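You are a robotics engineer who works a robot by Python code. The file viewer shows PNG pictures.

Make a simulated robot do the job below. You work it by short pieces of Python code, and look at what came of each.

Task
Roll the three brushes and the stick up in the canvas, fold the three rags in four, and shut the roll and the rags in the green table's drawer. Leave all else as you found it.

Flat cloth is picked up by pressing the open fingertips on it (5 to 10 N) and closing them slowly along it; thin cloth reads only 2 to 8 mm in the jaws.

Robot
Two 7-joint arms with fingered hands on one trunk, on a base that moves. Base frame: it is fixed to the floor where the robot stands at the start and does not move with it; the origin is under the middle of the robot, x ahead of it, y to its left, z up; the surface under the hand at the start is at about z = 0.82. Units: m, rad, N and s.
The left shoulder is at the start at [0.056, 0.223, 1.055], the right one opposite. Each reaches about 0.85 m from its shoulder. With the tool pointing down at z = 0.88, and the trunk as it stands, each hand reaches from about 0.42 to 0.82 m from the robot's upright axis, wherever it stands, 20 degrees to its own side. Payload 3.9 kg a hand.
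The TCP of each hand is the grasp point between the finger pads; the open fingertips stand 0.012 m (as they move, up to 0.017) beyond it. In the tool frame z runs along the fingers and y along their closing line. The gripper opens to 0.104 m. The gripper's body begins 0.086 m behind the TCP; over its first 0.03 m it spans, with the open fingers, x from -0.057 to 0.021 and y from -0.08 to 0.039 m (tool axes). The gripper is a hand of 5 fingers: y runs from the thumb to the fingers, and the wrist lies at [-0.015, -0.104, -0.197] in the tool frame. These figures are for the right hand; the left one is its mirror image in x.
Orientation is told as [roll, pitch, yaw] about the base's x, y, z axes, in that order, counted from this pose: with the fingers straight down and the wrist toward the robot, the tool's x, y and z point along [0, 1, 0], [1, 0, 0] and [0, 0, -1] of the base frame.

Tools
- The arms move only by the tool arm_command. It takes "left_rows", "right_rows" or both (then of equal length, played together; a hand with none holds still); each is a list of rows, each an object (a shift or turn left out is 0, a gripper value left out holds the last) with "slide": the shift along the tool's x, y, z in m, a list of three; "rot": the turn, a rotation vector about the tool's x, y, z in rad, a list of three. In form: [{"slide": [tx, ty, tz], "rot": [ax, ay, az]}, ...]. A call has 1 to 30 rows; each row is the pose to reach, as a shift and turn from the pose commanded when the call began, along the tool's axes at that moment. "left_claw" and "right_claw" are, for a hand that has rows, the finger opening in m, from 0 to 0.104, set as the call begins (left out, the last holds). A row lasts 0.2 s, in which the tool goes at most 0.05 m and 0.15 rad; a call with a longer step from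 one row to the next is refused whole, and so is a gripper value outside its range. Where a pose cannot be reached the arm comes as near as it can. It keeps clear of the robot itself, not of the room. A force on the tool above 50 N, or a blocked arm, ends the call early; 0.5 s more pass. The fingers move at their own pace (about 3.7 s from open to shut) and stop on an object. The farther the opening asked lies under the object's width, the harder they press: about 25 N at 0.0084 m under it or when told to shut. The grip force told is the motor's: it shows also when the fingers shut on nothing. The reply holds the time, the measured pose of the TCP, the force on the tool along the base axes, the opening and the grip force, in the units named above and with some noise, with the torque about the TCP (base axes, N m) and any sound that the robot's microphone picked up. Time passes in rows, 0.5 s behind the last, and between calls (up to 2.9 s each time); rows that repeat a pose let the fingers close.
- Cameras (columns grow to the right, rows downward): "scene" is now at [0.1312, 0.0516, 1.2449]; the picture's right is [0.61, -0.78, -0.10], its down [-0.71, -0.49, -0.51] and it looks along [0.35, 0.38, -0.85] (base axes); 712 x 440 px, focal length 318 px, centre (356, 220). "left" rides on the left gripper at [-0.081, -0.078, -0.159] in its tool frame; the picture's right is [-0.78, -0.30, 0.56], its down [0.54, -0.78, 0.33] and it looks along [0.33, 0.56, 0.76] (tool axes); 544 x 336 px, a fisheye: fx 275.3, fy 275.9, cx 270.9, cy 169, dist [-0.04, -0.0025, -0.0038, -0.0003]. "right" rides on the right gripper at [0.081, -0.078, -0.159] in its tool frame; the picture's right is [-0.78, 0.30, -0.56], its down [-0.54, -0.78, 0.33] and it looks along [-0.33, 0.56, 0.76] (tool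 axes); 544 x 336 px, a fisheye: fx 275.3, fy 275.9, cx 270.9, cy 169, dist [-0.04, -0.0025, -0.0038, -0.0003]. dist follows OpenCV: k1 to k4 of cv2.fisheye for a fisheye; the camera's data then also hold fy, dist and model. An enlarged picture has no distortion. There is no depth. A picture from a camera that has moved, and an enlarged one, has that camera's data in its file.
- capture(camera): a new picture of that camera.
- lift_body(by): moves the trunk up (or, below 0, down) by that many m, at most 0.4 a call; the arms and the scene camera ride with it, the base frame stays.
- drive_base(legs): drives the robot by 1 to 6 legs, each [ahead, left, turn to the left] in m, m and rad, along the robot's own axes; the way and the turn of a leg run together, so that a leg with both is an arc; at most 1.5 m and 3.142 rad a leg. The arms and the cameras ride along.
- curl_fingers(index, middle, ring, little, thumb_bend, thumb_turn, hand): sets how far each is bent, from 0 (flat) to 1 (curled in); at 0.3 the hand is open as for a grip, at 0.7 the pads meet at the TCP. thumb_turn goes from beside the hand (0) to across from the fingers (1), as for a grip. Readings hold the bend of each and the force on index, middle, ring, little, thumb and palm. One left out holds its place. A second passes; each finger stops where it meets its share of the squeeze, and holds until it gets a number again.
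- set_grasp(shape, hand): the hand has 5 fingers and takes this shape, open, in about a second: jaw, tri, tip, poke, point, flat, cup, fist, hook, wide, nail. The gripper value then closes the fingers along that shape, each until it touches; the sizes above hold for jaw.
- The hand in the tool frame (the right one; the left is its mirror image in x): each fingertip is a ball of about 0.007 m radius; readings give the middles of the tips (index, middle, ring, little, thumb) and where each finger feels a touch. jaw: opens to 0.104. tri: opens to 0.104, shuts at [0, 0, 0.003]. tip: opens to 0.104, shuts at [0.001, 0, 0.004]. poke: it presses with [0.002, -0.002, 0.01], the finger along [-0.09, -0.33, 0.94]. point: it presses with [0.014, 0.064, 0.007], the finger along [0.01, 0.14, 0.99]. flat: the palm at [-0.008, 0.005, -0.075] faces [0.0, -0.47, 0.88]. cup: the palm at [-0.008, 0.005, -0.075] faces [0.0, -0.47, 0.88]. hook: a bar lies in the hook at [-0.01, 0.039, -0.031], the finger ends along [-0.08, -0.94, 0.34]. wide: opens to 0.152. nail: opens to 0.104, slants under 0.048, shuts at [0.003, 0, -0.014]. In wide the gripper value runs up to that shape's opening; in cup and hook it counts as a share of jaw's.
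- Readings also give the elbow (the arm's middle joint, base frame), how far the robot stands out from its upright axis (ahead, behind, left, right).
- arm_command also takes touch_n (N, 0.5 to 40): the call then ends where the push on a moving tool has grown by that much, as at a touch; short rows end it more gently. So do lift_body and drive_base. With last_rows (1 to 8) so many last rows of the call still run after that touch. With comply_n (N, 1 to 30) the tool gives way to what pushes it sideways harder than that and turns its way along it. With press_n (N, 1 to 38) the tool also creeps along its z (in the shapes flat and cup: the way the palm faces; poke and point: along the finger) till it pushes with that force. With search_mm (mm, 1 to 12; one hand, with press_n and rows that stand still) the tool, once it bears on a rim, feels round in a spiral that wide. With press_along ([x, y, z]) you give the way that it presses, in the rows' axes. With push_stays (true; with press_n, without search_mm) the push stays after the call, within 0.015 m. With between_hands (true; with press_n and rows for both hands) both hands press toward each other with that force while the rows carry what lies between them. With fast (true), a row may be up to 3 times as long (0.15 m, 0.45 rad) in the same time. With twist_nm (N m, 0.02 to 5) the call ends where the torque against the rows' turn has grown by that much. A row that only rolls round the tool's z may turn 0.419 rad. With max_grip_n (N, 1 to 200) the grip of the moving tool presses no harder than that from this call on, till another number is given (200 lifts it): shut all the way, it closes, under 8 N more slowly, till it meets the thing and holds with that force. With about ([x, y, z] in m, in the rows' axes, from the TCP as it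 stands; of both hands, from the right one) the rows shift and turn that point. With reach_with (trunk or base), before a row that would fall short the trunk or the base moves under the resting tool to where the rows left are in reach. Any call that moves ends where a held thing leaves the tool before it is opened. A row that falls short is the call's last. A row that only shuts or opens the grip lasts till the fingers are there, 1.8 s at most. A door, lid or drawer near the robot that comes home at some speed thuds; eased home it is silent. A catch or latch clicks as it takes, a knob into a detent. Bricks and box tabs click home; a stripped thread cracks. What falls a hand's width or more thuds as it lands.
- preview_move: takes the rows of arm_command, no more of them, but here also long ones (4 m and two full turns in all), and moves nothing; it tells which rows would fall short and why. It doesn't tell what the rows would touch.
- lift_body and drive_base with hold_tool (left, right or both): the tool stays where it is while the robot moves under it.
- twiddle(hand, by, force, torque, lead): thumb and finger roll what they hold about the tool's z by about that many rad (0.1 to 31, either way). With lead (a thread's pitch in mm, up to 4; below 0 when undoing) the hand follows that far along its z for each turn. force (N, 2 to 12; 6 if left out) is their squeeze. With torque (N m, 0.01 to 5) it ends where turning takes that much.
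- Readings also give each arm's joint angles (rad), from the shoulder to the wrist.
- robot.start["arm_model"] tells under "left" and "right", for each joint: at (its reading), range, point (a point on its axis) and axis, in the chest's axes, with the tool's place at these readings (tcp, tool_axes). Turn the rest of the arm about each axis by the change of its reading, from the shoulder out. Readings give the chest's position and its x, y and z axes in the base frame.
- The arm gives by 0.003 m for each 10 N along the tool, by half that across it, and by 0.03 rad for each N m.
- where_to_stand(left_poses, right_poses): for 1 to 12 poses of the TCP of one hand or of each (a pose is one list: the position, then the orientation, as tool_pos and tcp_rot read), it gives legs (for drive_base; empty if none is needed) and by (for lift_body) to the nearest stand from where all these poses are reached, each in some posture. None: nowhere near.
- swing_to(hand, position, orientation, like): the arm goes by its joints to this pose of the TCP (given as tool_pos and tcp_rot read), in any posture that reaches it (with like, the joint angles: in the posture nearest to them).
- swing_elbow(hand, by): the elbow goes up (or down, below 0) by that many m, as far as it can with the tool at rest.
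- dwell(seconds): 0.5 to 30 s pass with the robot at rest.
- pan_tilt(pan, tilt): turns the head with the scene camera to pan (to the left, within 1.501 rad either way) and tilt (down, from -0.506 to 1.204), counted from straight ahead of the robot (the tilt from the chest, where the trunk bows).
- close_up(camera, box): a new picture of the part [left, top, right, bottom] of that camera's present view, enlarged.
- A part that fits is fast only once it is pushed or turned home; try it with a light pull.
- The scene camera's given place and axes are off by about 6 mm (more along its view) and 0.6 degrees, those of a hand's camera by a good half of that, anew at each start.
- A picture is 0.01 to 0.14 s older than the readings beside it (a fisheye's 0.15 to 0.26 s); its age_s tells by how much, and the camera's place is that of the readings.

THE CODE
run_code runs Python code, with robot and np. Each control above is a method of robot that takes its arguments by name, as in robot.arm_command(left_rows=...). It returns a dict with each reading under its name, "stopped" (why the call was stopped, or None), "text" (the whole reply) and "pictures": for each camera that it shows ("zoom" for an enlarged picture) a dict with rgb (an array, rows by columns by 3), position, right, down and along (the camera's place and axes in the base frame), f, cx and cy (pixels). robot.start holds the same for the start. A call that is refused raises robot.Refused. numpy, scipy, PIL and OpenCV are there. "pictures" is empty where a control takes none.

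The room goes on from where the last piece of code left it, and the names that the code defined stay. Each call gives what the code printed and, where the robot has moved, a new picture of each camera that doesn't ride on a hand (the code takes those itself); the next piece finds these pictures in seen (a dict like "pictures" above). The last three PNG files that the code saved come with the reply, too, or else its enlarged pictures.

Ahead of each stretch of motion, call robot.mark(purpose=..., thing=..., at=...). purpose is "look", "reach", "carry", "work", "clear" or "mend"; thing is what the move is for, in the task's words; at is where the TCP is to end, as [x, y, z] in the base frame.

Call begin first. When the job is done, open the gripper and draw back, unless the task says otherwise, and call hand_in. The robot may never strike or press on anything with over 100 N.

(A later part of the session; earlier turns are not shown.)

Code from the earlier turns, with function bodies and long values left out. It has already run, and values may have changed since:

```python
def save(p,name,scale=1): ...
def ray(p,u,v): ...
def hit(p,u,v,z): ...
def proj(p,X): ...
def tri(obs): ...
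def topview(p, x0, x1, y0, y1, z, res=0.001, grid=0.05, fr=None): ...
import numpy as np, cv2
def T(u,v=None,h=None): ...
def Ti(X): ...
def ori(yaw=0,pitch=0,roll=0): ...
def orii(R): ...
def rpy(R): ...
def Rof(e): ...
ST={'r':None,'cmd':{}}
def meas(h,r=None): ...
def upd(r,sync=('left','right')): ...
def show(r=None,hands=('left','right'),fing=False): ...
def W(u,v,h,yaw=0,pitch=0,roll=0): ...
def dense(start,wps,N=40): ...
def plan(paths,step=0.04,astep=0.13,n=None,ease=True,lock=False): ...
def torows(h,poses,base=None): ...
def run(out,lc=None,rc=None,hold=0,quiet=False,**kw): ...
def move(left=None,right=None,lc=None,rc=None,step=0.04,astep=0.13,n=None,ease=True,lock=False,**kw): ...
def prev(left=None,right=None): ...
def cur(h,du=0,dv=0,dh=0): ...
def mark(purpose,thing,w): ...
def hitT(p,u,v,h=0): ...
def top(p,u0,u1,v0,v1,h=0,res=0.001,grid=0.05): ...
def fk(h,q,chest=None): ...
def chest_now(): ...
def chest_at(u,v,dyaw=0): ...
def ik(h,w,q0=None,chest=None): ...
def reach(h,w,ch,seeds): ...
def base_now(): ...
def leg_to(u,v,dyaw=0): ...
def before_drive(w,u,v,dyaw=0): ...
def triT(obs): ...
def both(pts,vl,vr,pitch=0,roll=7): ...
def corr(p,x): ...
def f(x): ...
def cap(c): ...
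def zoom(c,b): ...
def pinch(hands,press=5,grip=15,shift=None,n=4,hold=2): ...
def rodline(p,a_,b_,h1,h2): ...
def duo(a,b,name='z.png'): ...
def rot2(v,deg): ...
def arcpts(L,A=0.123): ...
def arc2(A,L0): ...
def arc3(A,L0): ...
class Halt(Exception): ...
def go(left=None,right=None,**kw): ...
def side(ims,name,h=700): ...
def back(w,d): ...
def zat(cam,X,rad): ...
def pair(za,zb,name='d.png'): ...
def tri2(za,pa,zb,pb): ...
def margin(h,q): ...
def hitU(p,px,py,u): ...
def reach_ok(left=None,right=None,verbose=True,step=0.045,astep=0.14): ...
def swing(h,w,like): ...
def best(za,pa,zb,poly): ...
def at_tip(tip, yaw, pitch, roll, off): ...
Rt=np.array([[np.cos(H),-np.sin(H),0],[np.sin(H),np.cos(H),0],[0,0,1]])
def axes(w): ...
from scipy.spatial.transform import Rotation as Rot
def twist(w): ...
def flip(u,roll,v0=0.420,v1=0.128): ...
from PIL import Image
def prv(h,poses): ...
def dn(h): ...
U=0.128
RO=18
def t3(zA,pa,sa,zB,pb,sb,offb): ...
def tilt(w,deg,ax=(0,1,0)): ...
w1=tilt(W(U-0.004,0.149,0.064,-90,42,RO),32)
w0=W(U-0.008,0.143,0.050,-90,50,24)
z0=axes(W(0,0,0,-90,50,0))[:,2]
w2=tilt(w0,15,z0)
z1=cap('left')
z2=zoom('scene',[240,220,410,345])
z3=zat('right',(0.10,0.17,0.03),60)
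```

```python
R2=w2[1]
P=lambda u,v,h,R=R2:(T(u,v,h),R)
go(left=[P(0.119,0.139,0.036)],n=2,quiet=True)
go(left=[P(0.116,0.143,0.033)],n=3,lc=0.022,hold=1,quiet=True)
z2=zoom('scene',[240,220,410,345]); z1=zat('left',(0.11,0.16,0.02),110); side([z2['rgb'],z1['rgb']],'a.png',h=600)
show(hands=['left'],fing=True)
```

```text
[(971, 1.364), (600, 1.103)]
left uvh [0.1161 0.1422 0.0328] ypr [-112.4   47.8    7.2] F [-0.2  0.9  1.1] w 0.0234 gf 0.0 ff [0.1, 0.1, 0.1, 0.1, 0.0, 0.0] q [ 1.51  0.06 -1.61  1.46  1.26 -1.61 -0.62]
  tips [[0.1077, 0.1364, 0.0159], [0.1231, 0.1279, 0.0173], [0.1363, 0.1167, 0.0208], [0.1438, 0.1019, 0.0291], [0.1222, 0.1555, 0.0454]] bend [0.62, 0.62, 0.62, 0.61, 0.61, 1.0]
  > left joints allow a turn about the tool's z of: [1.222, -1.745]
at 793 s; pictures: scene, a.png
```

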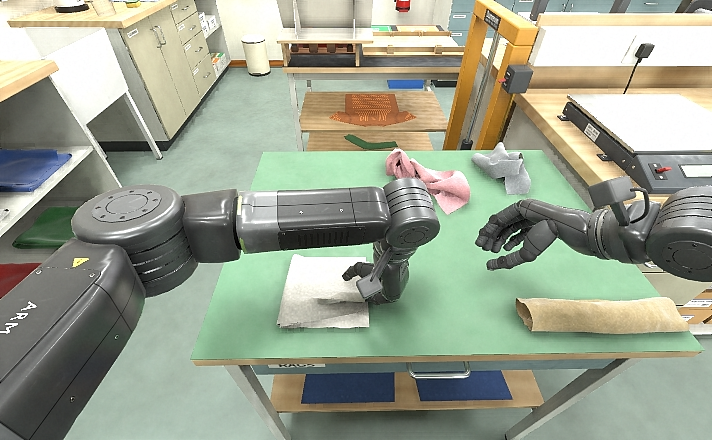

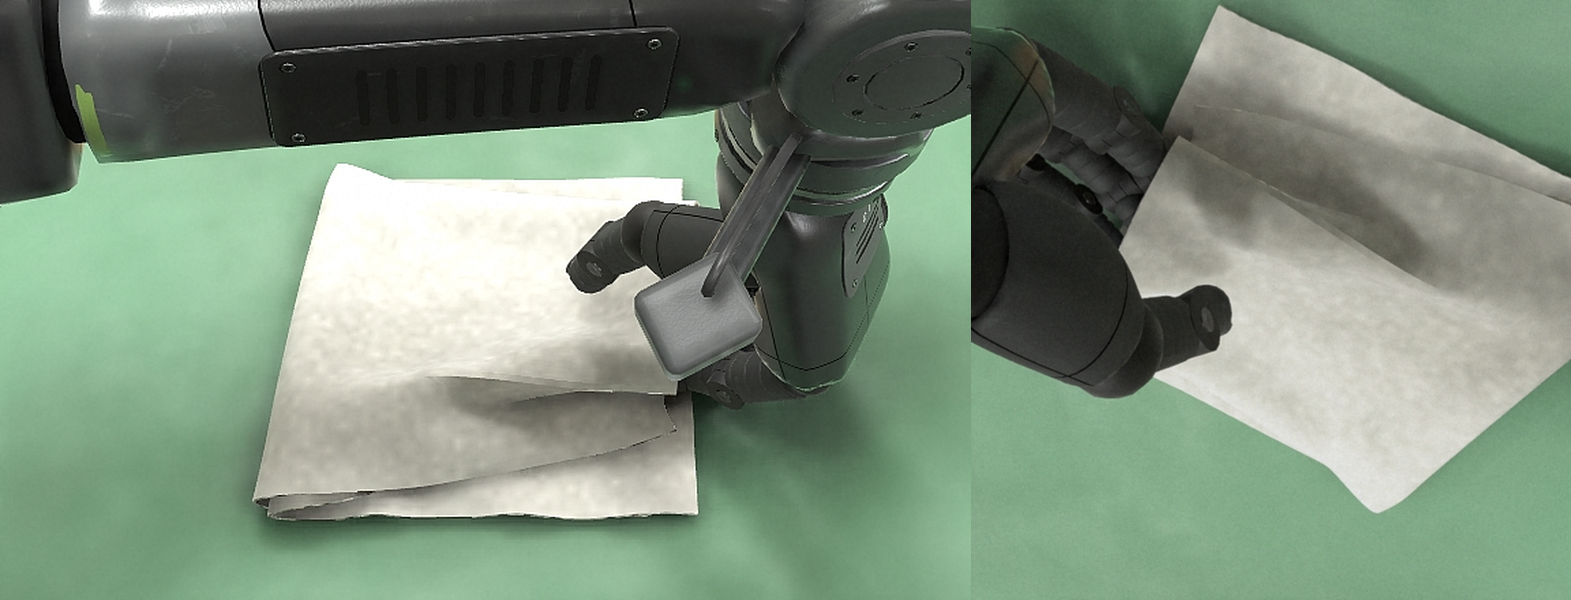

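```python
go(left=[P(0.105,0.146,0.0305),P(0.088,0.146,0.0305)],step=0.009)
z2=zoom('scene',[240,220,410,345]); z1=zat('left',(0.09,0.15,0.02),100); z3=zat('right',(0.08,0.15,0.02),50); side([z2['rgb'],z1['rgb']],'a.png',h=600); save(z3,'b.png',1.2)
```

```text
left uvh [0.0877 0.1461 0.0301] ypr [-112.9   47.7    6.4] F [-0.3  1.2  0.4] w 0.0237 gf 0.1 ff [0.0, 0.0, 0.1, 0.0, 0.1, 0.0] q [ 1.5   0.08 -1.62  1.57  1.26 -1.64 -0.54]
  > left joints allow a turn about the tool's z of: [1.222, -1.571]
[(971, 1.364), (600, 1.103)]
at 794 s; pictures: scene, a.png, b.png
```

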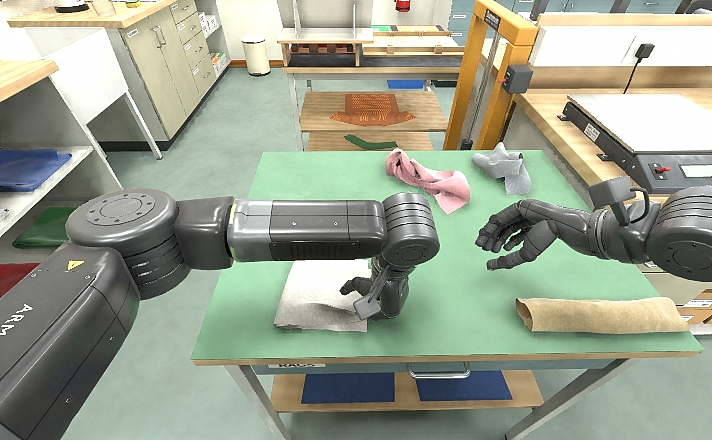

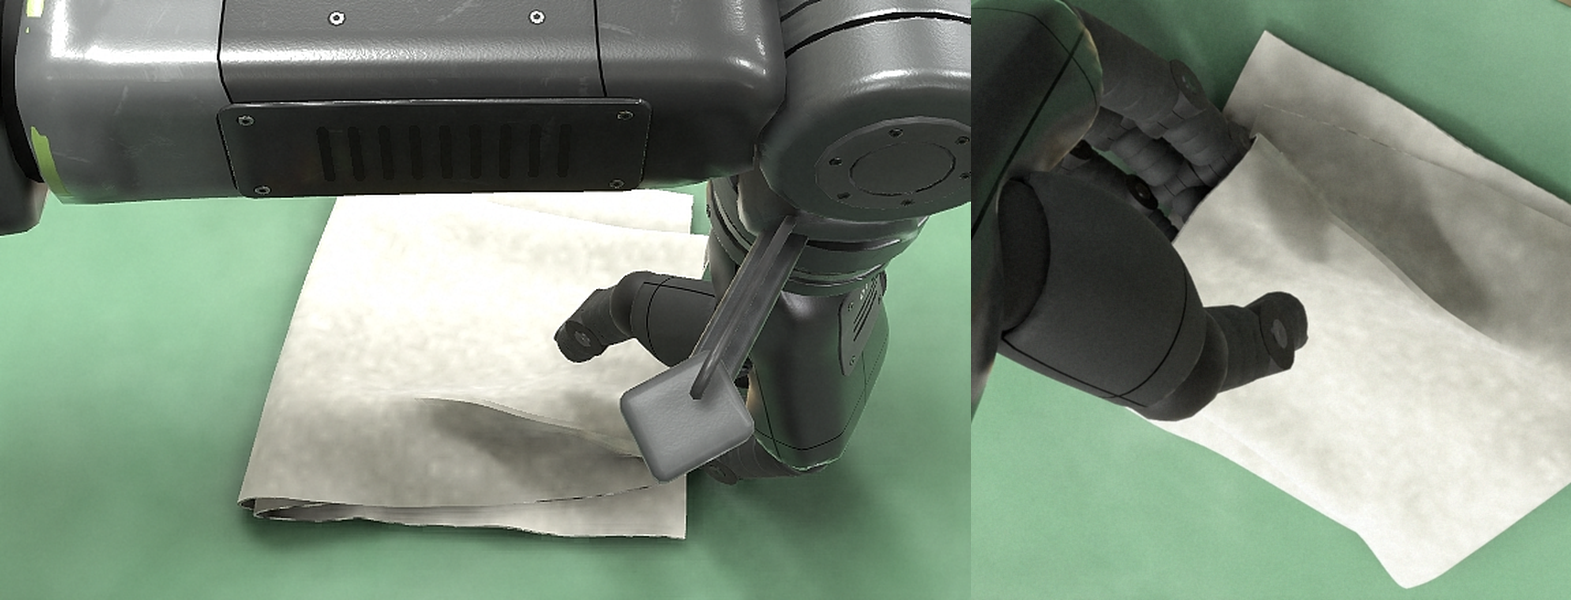

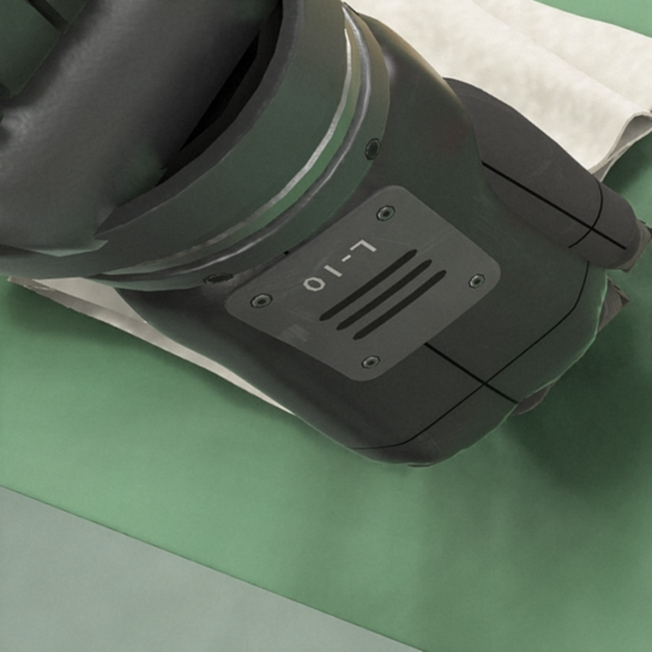

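```python
mark('mend','white rag',W(0.122,0.14,0.033))
move(left=[P(0.085,0.143,0.031)],n=1,lc=0.0,hold=4,max_grip_n=15,quiet=True)
R3=tilt(W(0,0,0,-90,50,32),10,z0)[1]
go(left=[P(0.088,0.150,0.048),P(0.090,0.160,0.066,R3)],step=0.012,hold=1)
z2=zoom('scene',[240,220,410,345]); z1=zat('left',(0.09,0.17,0.03),110); z3=zat('right',(0.08,0.17,0.02),50); side([z2['rgb'],z1['rgb']],'a.png',h=600); save(z3,'b.png',1.2)
```

```text
left uvh [0.0899 0.1604 0.0663] ypr [-105.3   49.    20.6] F [-0.3  0.9  0.3] w 0.0 gf 14.9 ff [0.0, 0.1, 0.0, 0.0, 0.0, 0.1] q [ 1.57  0.16 -1.62  1.78  1.17 -1.63 -0.46]
  > left joints allow a turn about the tool's z of: [1.745, -1.396]
[(971, 1.364), (600, 1.103)]
at 798 s; pictures: scene, a.png, b.png
```

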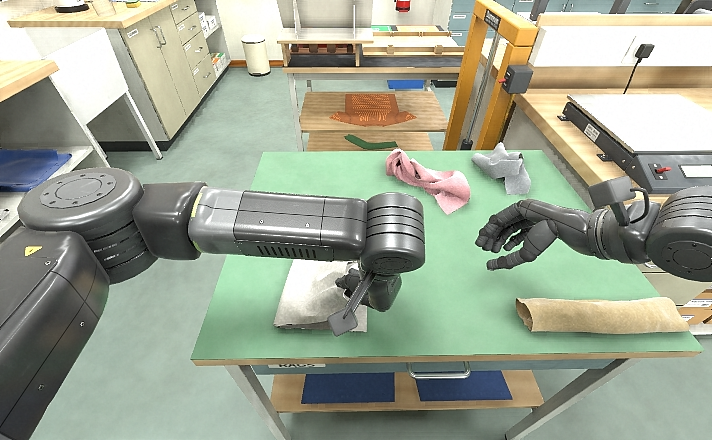

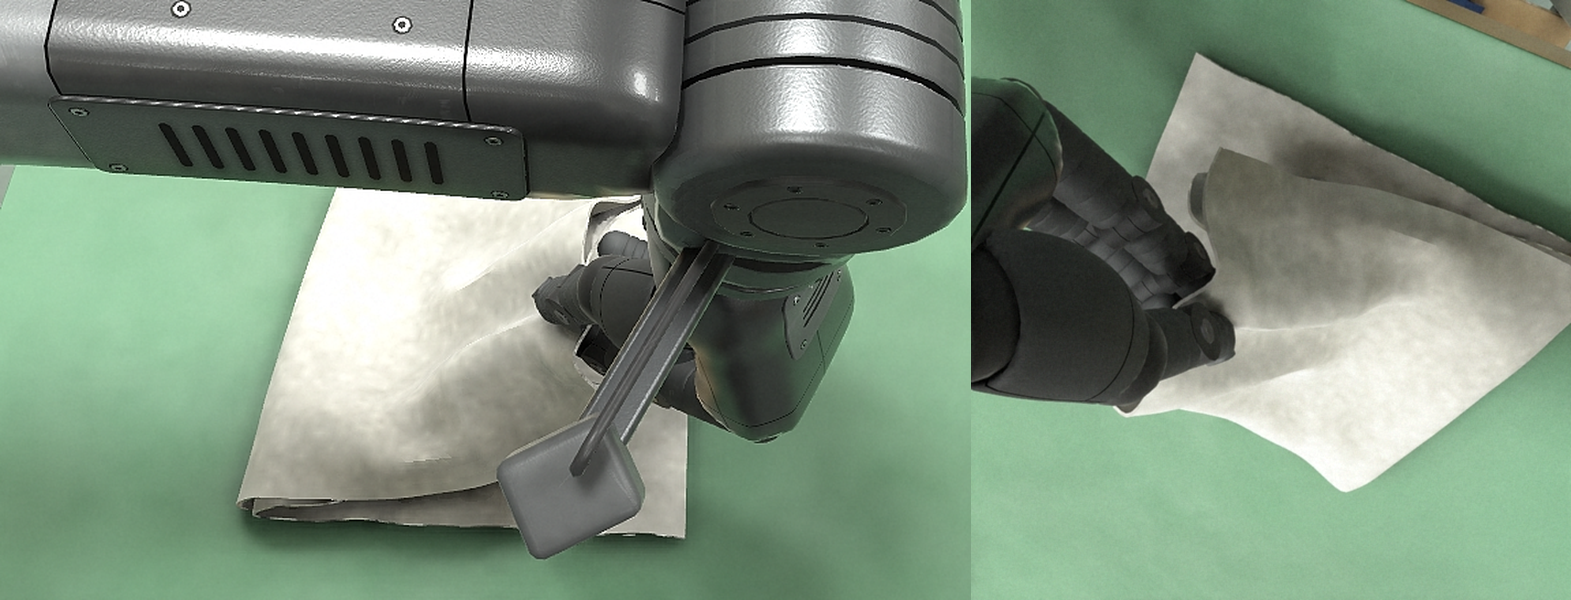

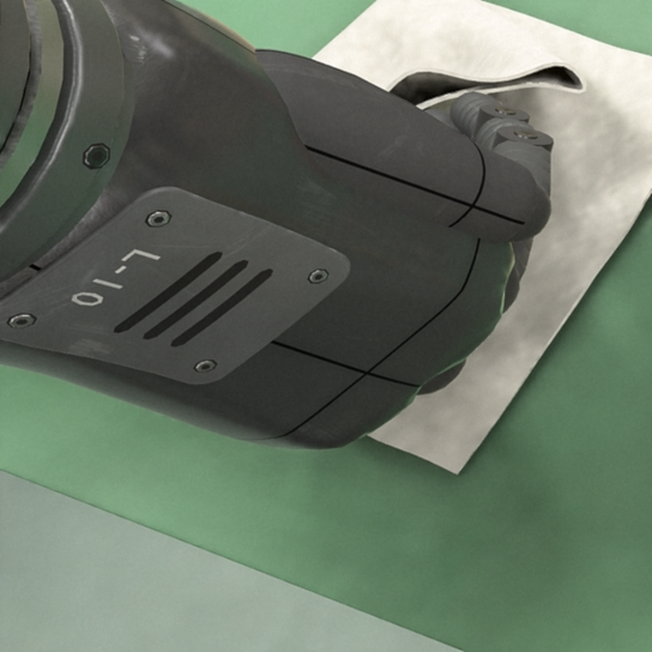

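```python
L1=lambda x,y,h: np.round(hitT(z1,(x-971)/1.103,y/1.103,h),3)
for h in (0.01,0.02,0.03): print(h,'outer',L1(1222,149,h),'inner',L1(1192,178,h),L1(1193,215,h))
print('BR',L1(1197,53,0.005),'near edge',L1(1400,168,0.005),L1(1560,245,0.005),'far fold',L1(1345,491,0.012))
zz=zat('left',(0.06,0.16,0.02),45); save(zz,'a.png',1.3)
```

```text
0.01 outer [0.058 0.143 0.01 ] inner [0.075 0.137 0.01 ] [0.089 0.142 0.01 ]
0.02 outer [0.053 0.144 0.02 ] inner [0.068 0.138 0.02 ] [0.082 0.143 0.02 ]
0.03 outer [0.047 0.144 0.03 ] inner [0.062 0.139 0.03 ] [0.075 0.144 0.03 ]
BR [0.032 0.122 0.005] near edge [0.04  0.2   0.005] [0.042 0.258 0.005] far fold [0.194 0.256 0.012]
at 798 s; pictures: a.png
```

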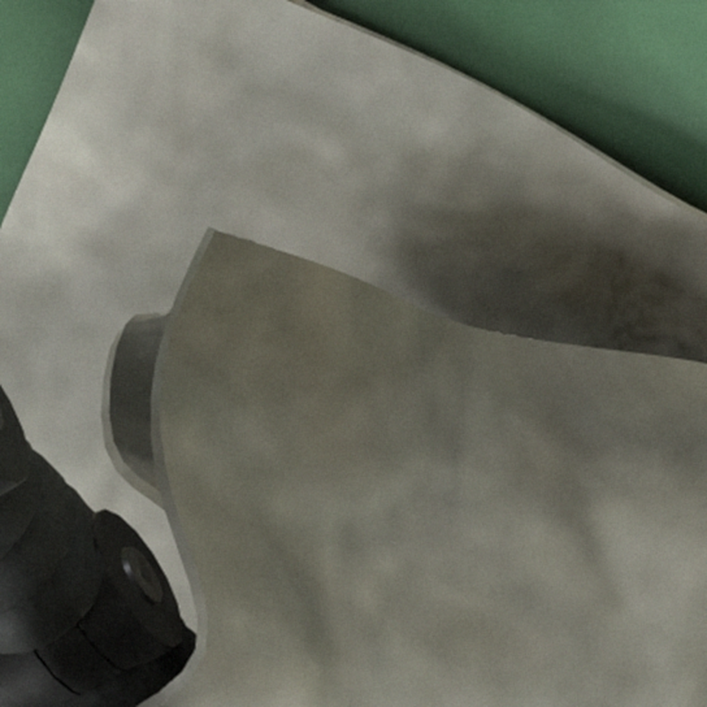

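```python
go(left=[P(0.097,0.150,0.055,R3),P(0.110,0.143,0.042,R3),P(0.126,0.139,0.029,R3)],step=0.01,hold=1)
z2=zoom('scene',[240,220,410,345]); z1=zat('left',(0.09,0.17,0.02),110); side([z2['rgb'],z1['rgb']],'a.png',h=600)
zz=zat('left',(0.07,0.14,0.015),45); save(zz,'b.png',1.2)
```

```text
left uvh [0.1256 0.139  0.0285] ypr [-105.4   49.    20.4] F [-0.2  1.2  0.3] w 0.0 gf 14.5 ff [0.0, 0.1, 0.0, 0.0, 0.1, 0.0] q [ 1.52  0.09 -1.66  1.57  1.12 -1.54 -0.56]
  > left joints allow a turn about the tool's z of: [1.222, -1.745]
[(971, 1.364), (600, 1.103)]
at 800 s; pictures: scene, a.png, b.png
```

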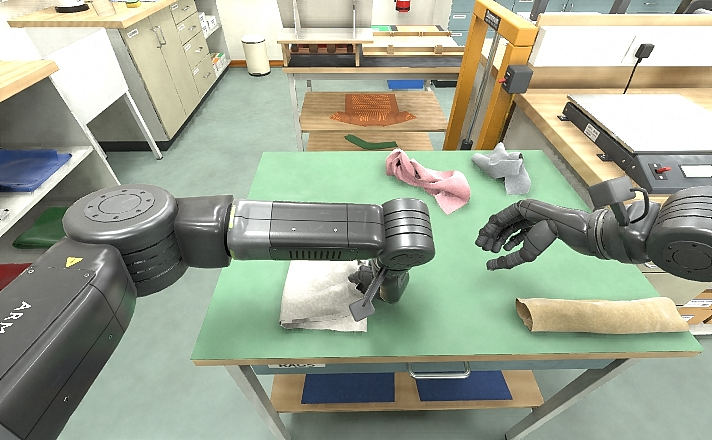

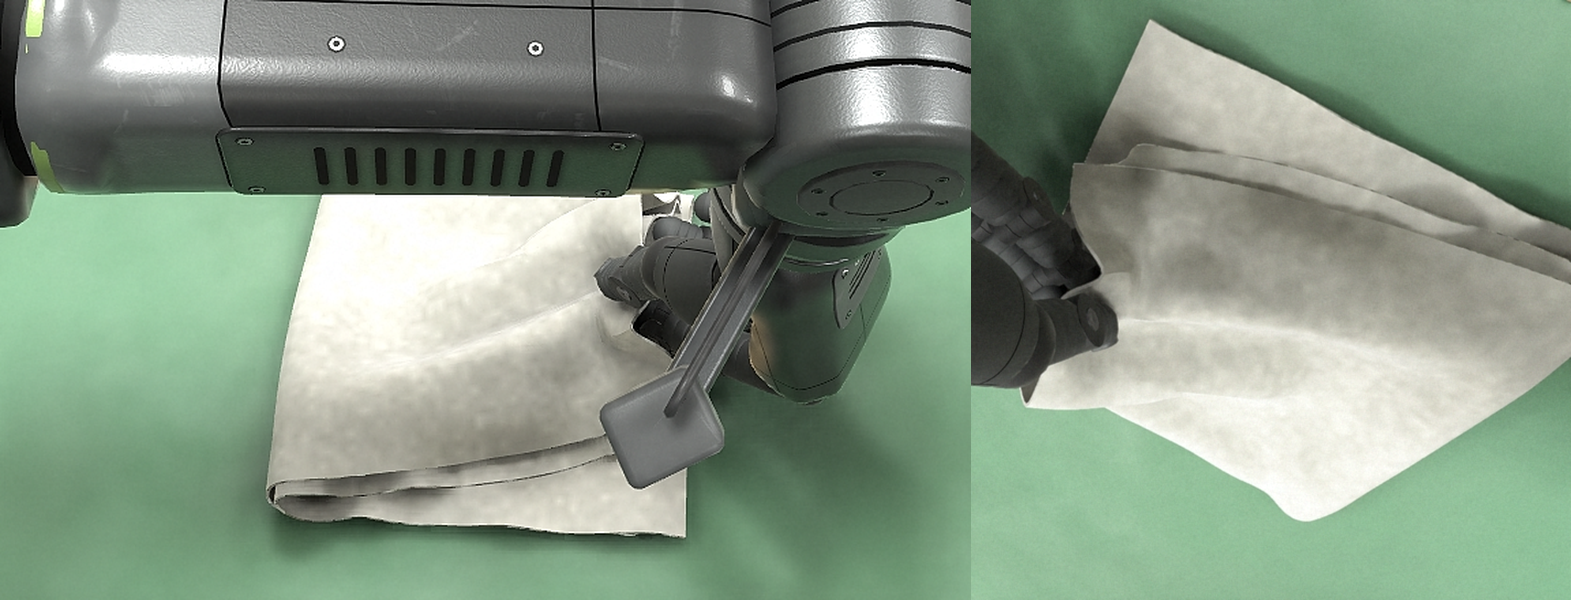

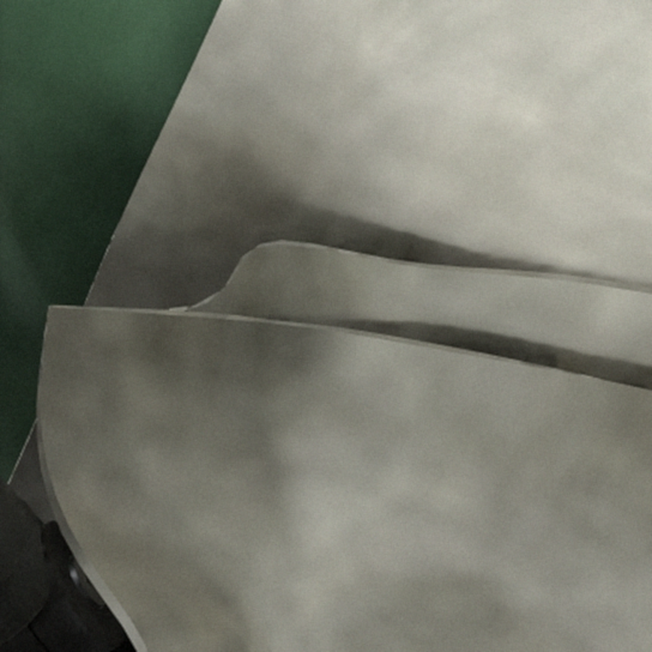

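```python
go(left=[P(0.112,0.141,0.028,R3),P(0.096,0.144,0.028,R3)],step=0.01,hold=1)
z2=zoom('scene',[240,220,410,345]); z1=zat('left',(0.09,0.17,0.02),110); side([z2['rgb'],z1['rgb']],'a.png',h=600)
z3=zat('right',(0.15,0.15,0.02),50); save(z3,'b.png',1.2)
```

```text
left uvh [0.0962 0.1436 0.0284] ypr [-105.4   49.    20.5] F [0.  0.8 0.4] w 0.0 gf 14.8 ff [0.0, 0.0, 0.0, 0.1, 0.0, 0.0] q [ 1.51  0.11 -1.67  1.69  1.1  -1.58 -0.47]
  > left joints allow a turn about the tool's z of: [1.396, -1.571]
[(971, 1.364), (600, 1.103)]
at 801 s; pictures: scene, a.png, b.png
```

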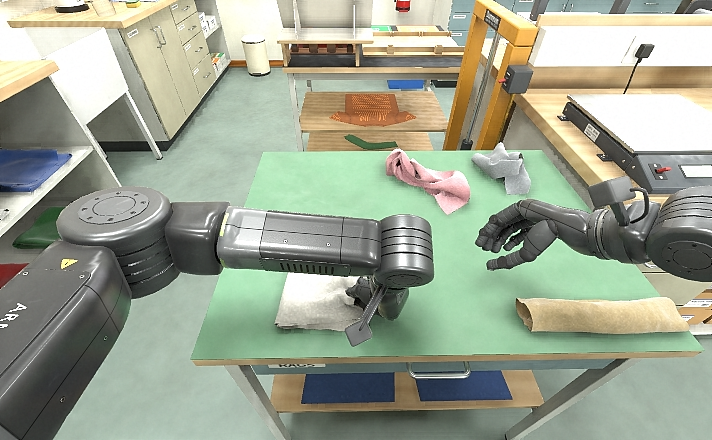

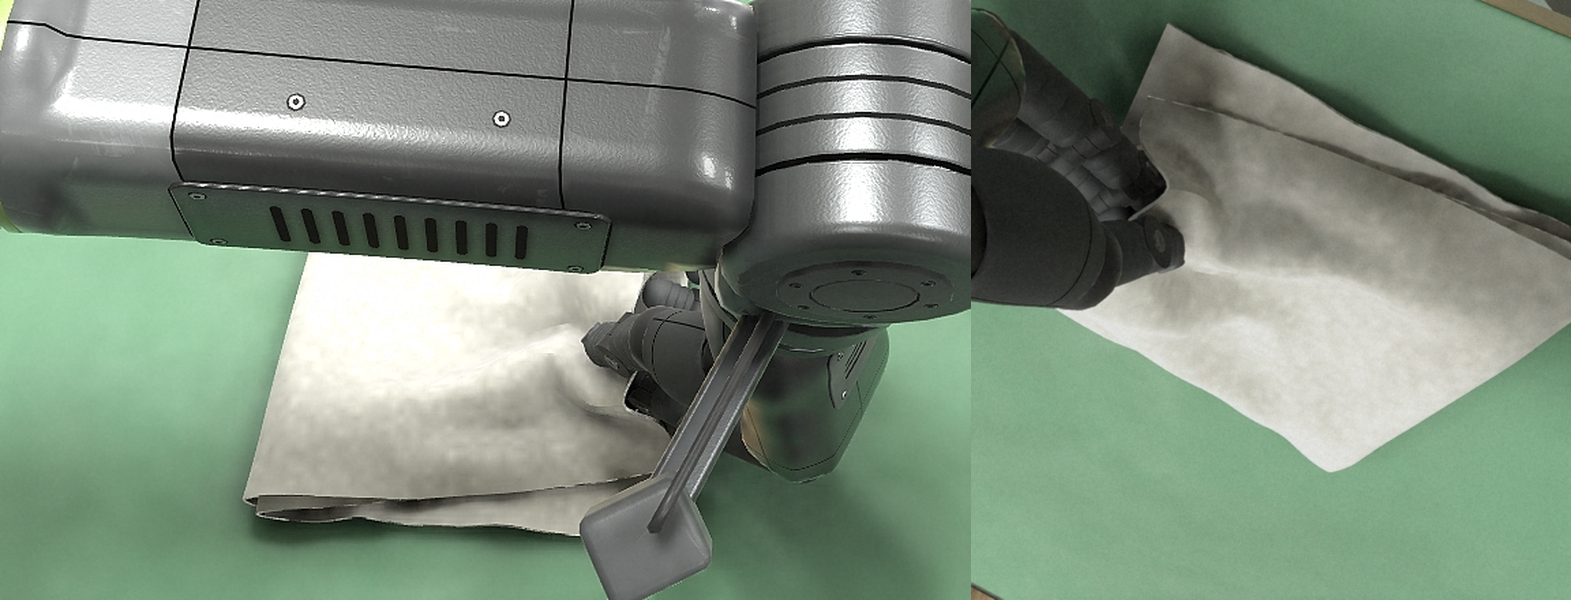

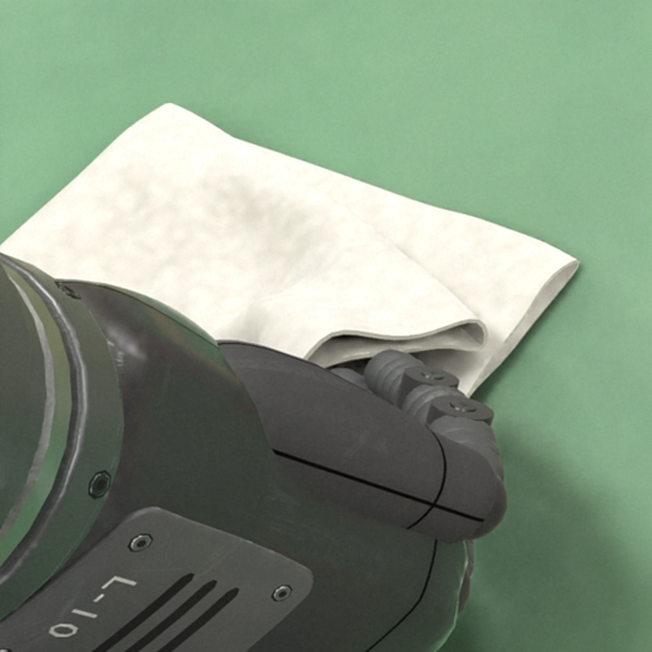

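```python
mark('clear','white rag',W(0.11,0.09,0.10))
go(left=[P(0.099,0.139,0.0335,R3)],n=2,lc=0.022,hold=3,quiet=True)
go(left=[P(0.099,0.122,0.034,R3),P(0.10,0.100,0.042,R3),P(0.11,0.085,0.085,R3)],step=0.015)
z2=zoom('scene',[240,220,410,345]); z1=zat('left',(0.11,0.19,0.01),110); side([z2['rgb'],z1['rgb']],'a.png',h=600)
```

```text
left uvh [0.11   0.0854 0.0842] ypr [-105.    49.    20.3] F [0.2 1.4 0.6] w 0.0226 gf 0.0 ff [0.1, 0.1, 0.0, 0.0, 0.0, 0.0] q [ 1.59 -0.07 -1.58  1.48  1.2  -1.65 -0.53]
  > left joints allow a turn about the tool's z of: [0.873, -1.571]
[(971, 1.364), (600, 1.103)]
at 804 s; pictures: scene, a.png
```

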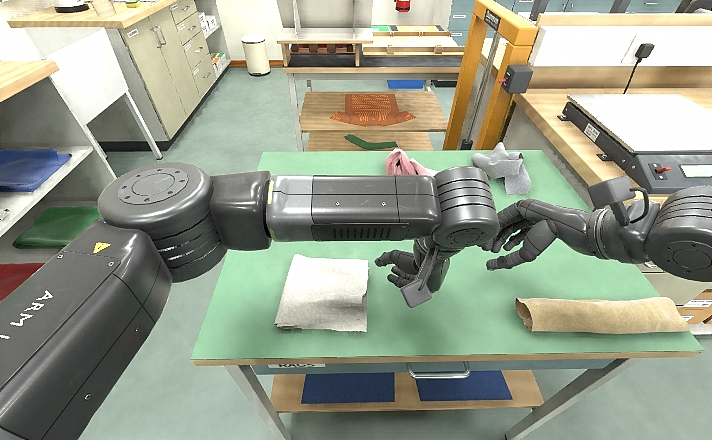

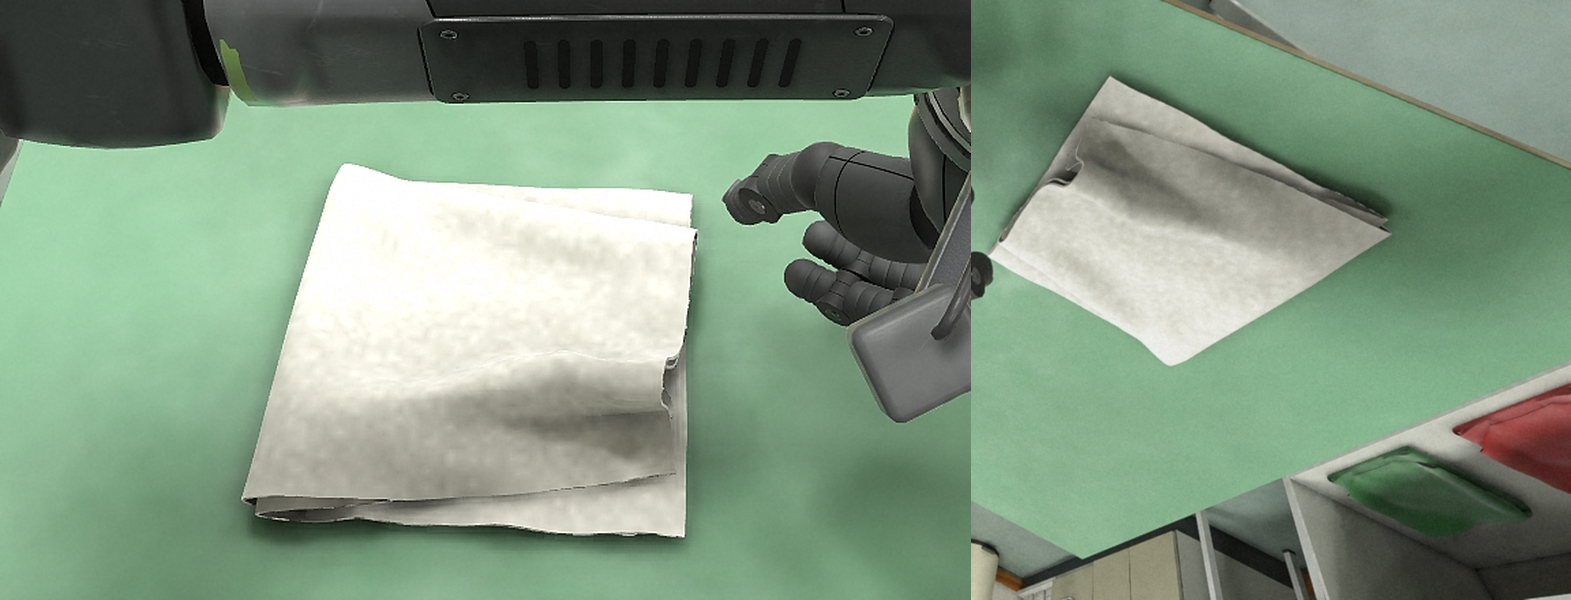

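```python
p=cap('scene'); Image.fromarray(top(p,-0.02,0.62,-0.46,0.42,0.003,0.0008)).save('a.png')
Rs=[W(0.12,0.05,0.12,-35,0,15),W(0.14,0.195,0.05,-80,0,0),W(0.14,0.195,0.016,-80,0,0),W(0.17,0.05,0.014,-50,0,0),W(0.20,-0.10,0.014,-20,0,0),W(0.195,-0.27,0.014,10,0,0)]
print(prv('right',Rs)[:600])
q=np.array(ST['r']['right_joint angles'])
for w in Rs:
    q,e=ik('right',w,q0=q); print(q.round(2),round(e,4),round(margin('right',q),2))
```

```text
right hand would fall short: row 1, 2, 3, 4, 5 (row 1: the arm would meet the other arm; short by 0.048 m and 0.279 rad; another posture of the arm reaches the last pose; with reach_with the robot looks for a place from which the rows are in reach)
right fingertips at the last pose, as now bent (base frame): [[0.588, 0.124, 0.83], [0.594, 0.108, 0.83], [0.598, 0.092, 0.834], [0.605, 0.078, 0.846], [0.551, 0.105, 0.831]]
[ 2.04  0.52 -2.02  2.14 -2.08  1.4  -0.76] 0.0001 0.38
[ 1.7  -0.25 -1.9   1.05 -1.66  1.88 -0.5 ] 0.0001 0.13
[ 1.64 -0.27 -1.94  1.01 -1.69  1.83 -0.5 ] 0.0 0.13
[ 1.79  0.23 -2.08  1.62 -1.96  1.52 -0.82] 0.0 0.49
[ 1.92  0.72 -2.27  1.79 -2.23  0.99 -1.41] 0.0 0.29
[ 1.84  1.17 -2.15  1.53 -1.64  0.54 -2.89] 0.0001 0.11
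at 804 s; pictures: scene, a.png
```

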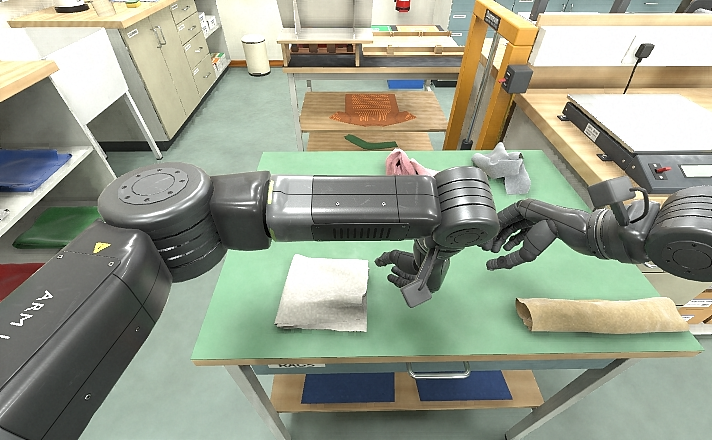

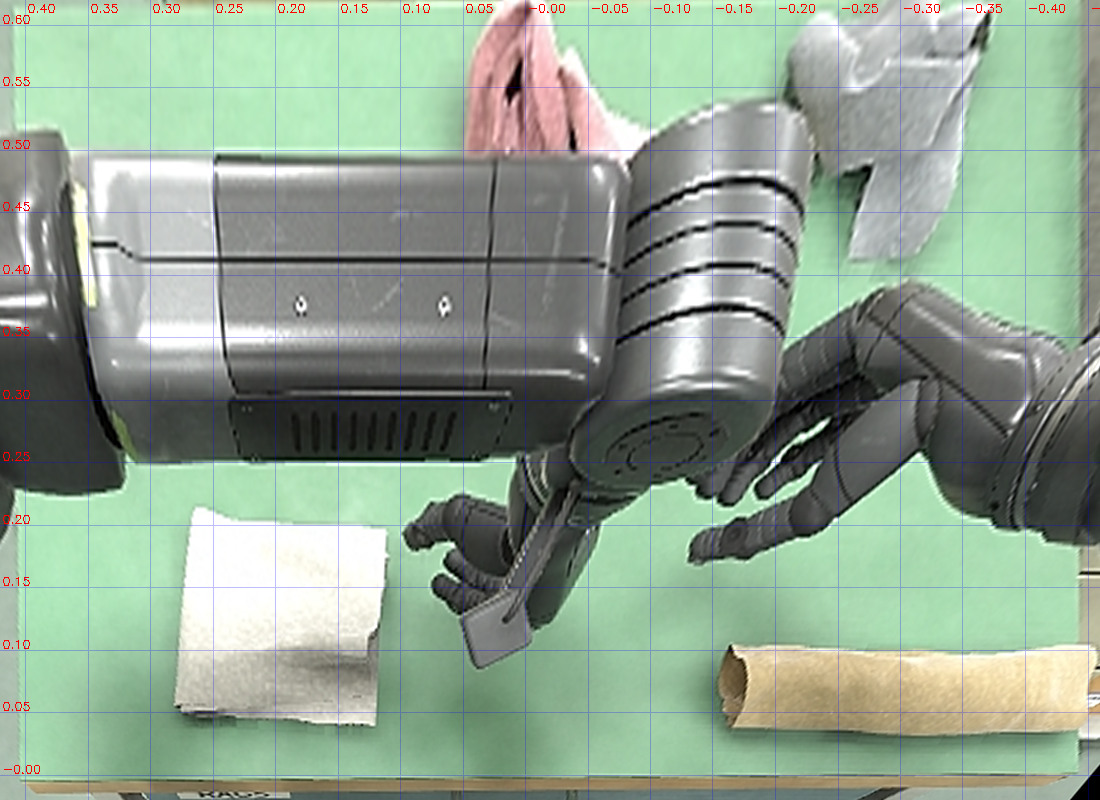

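```python
Lw=[W(0.13,0.22,0.13,-88,20,12),W(0.16,0.42,0.14,-70,-10,5),W(0.17,0.53,0.12,-60,-28,0),W(0.17,0.55,0.11,-60,-32,0)]
Rw=[W(0.10,-0.05,0.15,-10,0,28),W(0.12,0.04,0.12,-40,0,15),W(0.137,0.16,0.07,-72,0,3),W(0.14,0.194,0.028,-84,0,0)]
mark('reach','white rag',W(0.14,0.194,0.015))
go(left=Lw,right=Rw,lc=0.045,rc=0.085,lock=True,step=0.04)
show(hands=['right'],fing=True)
z2=zoom('scene',[240,220,410,345]); z1=zat('right',(0.12,0.19,0.01),130); side([z2['rgb'],z1['rgb']],'a.png',h=600)
```

```text
left uvh [0.1704 0.5502 0.1095] ypr [-59.9 -32.2  -0.3] F [-0.3  1.   0.4] w 0.0447 gf 0.0 ff [0.1, 0.0, 0.0, 0.0, 0.1, 0.1] q [ 0.85  1.24 -0.76  1.26  2.52 -1.14 -1.42]
right uvh [0.1411 0.1939 0.0284] ypr [-84.3  -0.1  -0. ] F [-0.1 -0.1 -0.5] w 0.0858 gf 0.1 ff [0.0, 0.0, 0.0, 0.0, 0.0, 0.0] q [ 1.58 -0.22 -1.78  1.02 -1.8   1.96 -0.46]
  > left joints allow a turn about the tool's z of: [1.745, -0.873]
  > right joints allow a turn about the tool's z of: [0.698, -2.443]
right uvh [0.1411 0.1939 0.0284] ypr [-84.3  -0.1  -0. ] F [-0.1 -0.1 -0.5] w 0.0858 gf 0.1 ff [0.0, 0.0, 0.0, 0.0, 0.0, 0.0] q [ 1.58 -0.22 -1.78  1.02 -1.8   1.96 -0.46]
  tips [[0.1522, 0.1458, 0.025], [0.1348, 0.1429, 0.0243], [0.1187, 0.1406, 0.0275], [0.1035, 0.1385, 0.0448], [0.136, 0.245, 0.0251]] bend [0.37, 0.37, 0.37, 0.37, 0.37, 0.98]
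  > left joints allow a turn about the tool's z of: [1.745, -0.873]
  > right joints allow a turn about the tool's z of: [0.698, -2.443]
[(971, 1.364), (600, 1.103)]
at 809 s; pictures: scene, a.png
```

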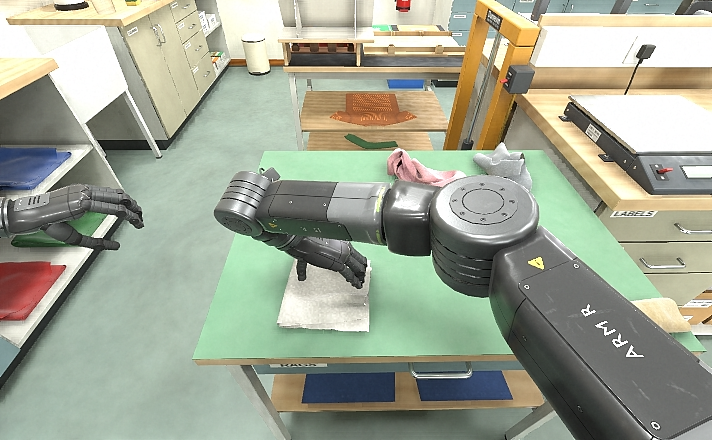

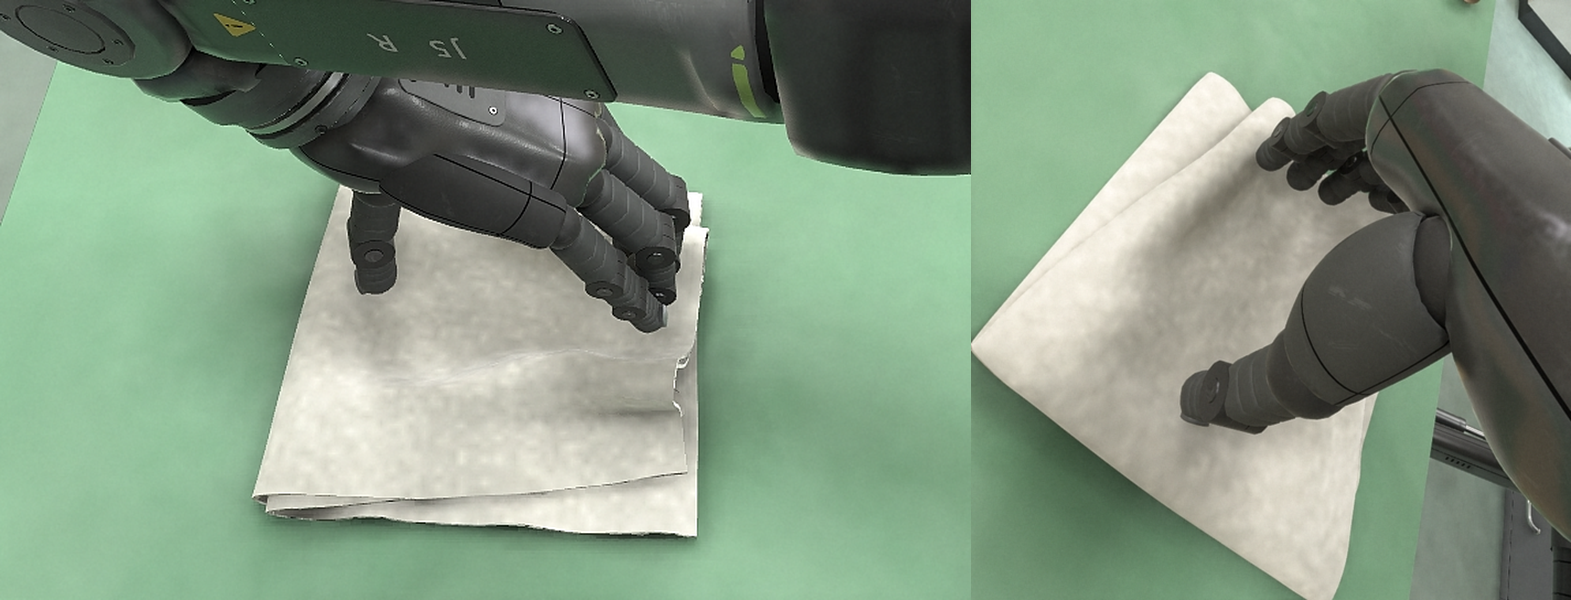

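```python
mark('carry','white rag',W(0.20,-0.235,0.015))
move(right=[W(0.14,0.194,0.0155,-84,0,0)],n=2,quiet=True)
move(right=[cur('right',0,0,-0.0001)],n=1,hold=2,press_n=4)
hh=Ti(ST['cmd']['right'][0])[2]; print(hh)
go(right=[W(0.172,0.10,hh,-54,0,0),W(0.195,-0.01,hh,-17,0,0)],step=0.025,astep=0.1,press_n=4)
z1=cap('right'); save(z1,'a.png',1.6)
```

```text
right uvh [0.1395 0.1944 0.014 ] ypr [-83.8  -0.3  -0. ] F [-0.8  0.8  5.3] w 0.0832 gf 0.1 ff [0.0, 0.0, 0.1, 0.1, 0.0, 0.1] q [ 1.56 -0.23 -1.8   1.01 -1.82  1.94 -0.46]
  > right joints allow a turn about the tool's z of: [0.698, -2.443]
0.012409346945886912
right uvh [ 0.1953 -0.0093  0.0143] ypr [-16.7  -0.1   0.1] F [-0.3  0.6  2.9] w 0.0853 gf 0.0 ff [0.0, 0.1, 0.1, 0.0, 0.1, 0.0] q [ 1.76  0.6  -2.05  1.79 -2.27  1.17 -1.4 ]
  > right joints allow a turn about the tool's z of: [5.061, -0.873]
at 815 s; pictures: scene, a.png
```

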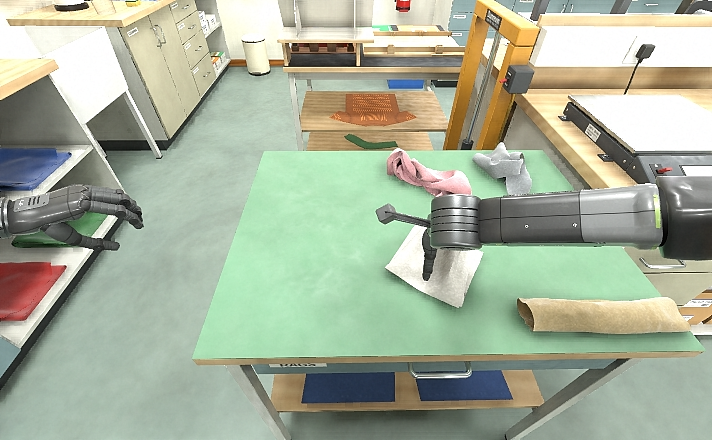

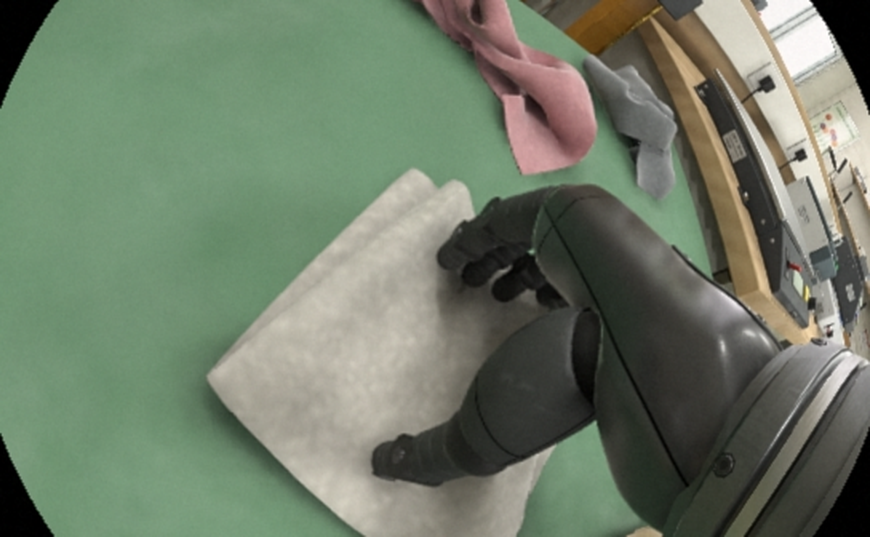

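```python
hh=Ti(ST['cmd']['right'][0])[2]
go(right=[W(0.204,-0.07,hh,4,0,0),W(0.205,-0.15,hh,9,0,0),W(0.205,-0.225,hh,9,0,0)],step=0.025,astep=0.1,press_n=4)
z1=cap('right'); save(z1,'a.png',1.6)
```

```text
right uvh [ 0.2044 -0.2235  0.0139] ypr [ 8.9 -0.3  0.3] F [-0.1  1.3  4.6] w 0.085 gf 0.0 ff [0.0, 0.0, 0.0, 0.0, 0.1, 0.1] q [ 1.86  1.09 -2.19  1.59 -1.79  0.53 -2.64]
  > right joints allow a turn about the tool's z of: [2.793, 0.0]
at 817 s; pictures: scene, a.png
```

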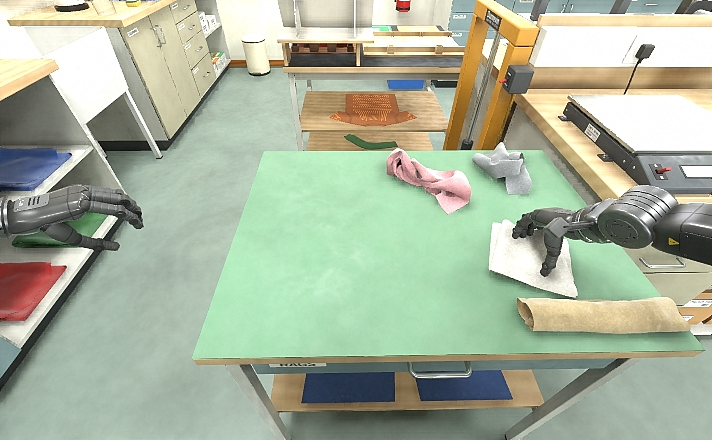

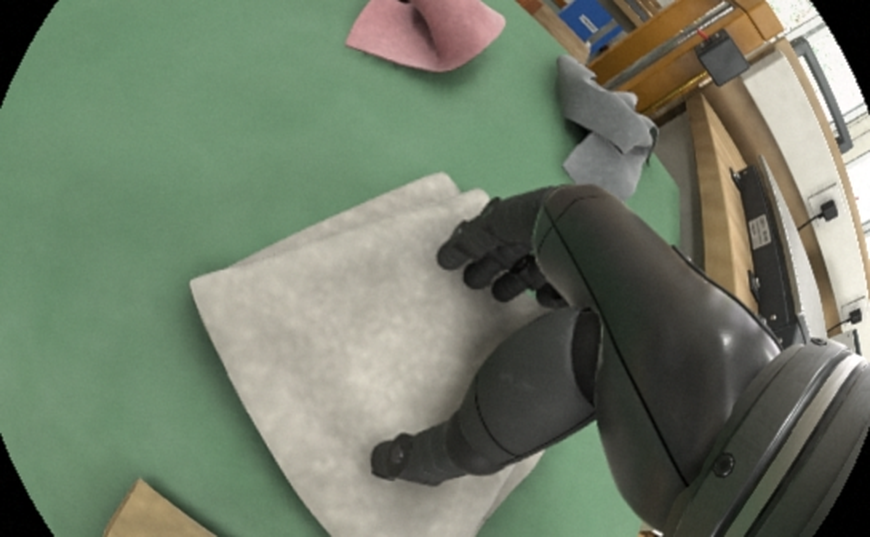

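```python
mark('clear','white rag',W(0.27,-0.14,0.10))
move(right=[cur('right',0,0,0.02)],n=1,quiet=True)
mark('reach','pink rag',W(0.37,-0.09,0.02))
go(right=[W(0.235,-0.19,0.07,5,-3,0),W(0.30,-0.13,0.09,0,-8,0)],rc=0.04,step=0.03)
p=cap('scene'); z2=zoom('scene',[370,135,490,225]); z1=zat('right',(0.45,-0.05,0.01),75); side([z2['rgb'],z1['rgb']],'a.png',h=650)
Image.fromarray(top(z2,0.28,0.64,-0.2,0.12,0.004,0.0005)).save('b.png')
```

```text
right uvh [ 0.3001 -0.1295  0.0913] ypr [ 0.2 -8.  -0.1] F [-0.5  0.2 -0.4] w 0.0387 gf 0.0 ff [0.1, 0.0, 0.0, 0.0, 0.0, 0.1] q [ 1.9   0.79 -2.09  1.48 -2.03  0.69 -2.14]
  > right joints allow a turn about the tool's z of: [2.094, -0.175]
[(1052, 1.477), (650, 1.195)]
at 820 s; pictures: scene, a.png, b.png
```

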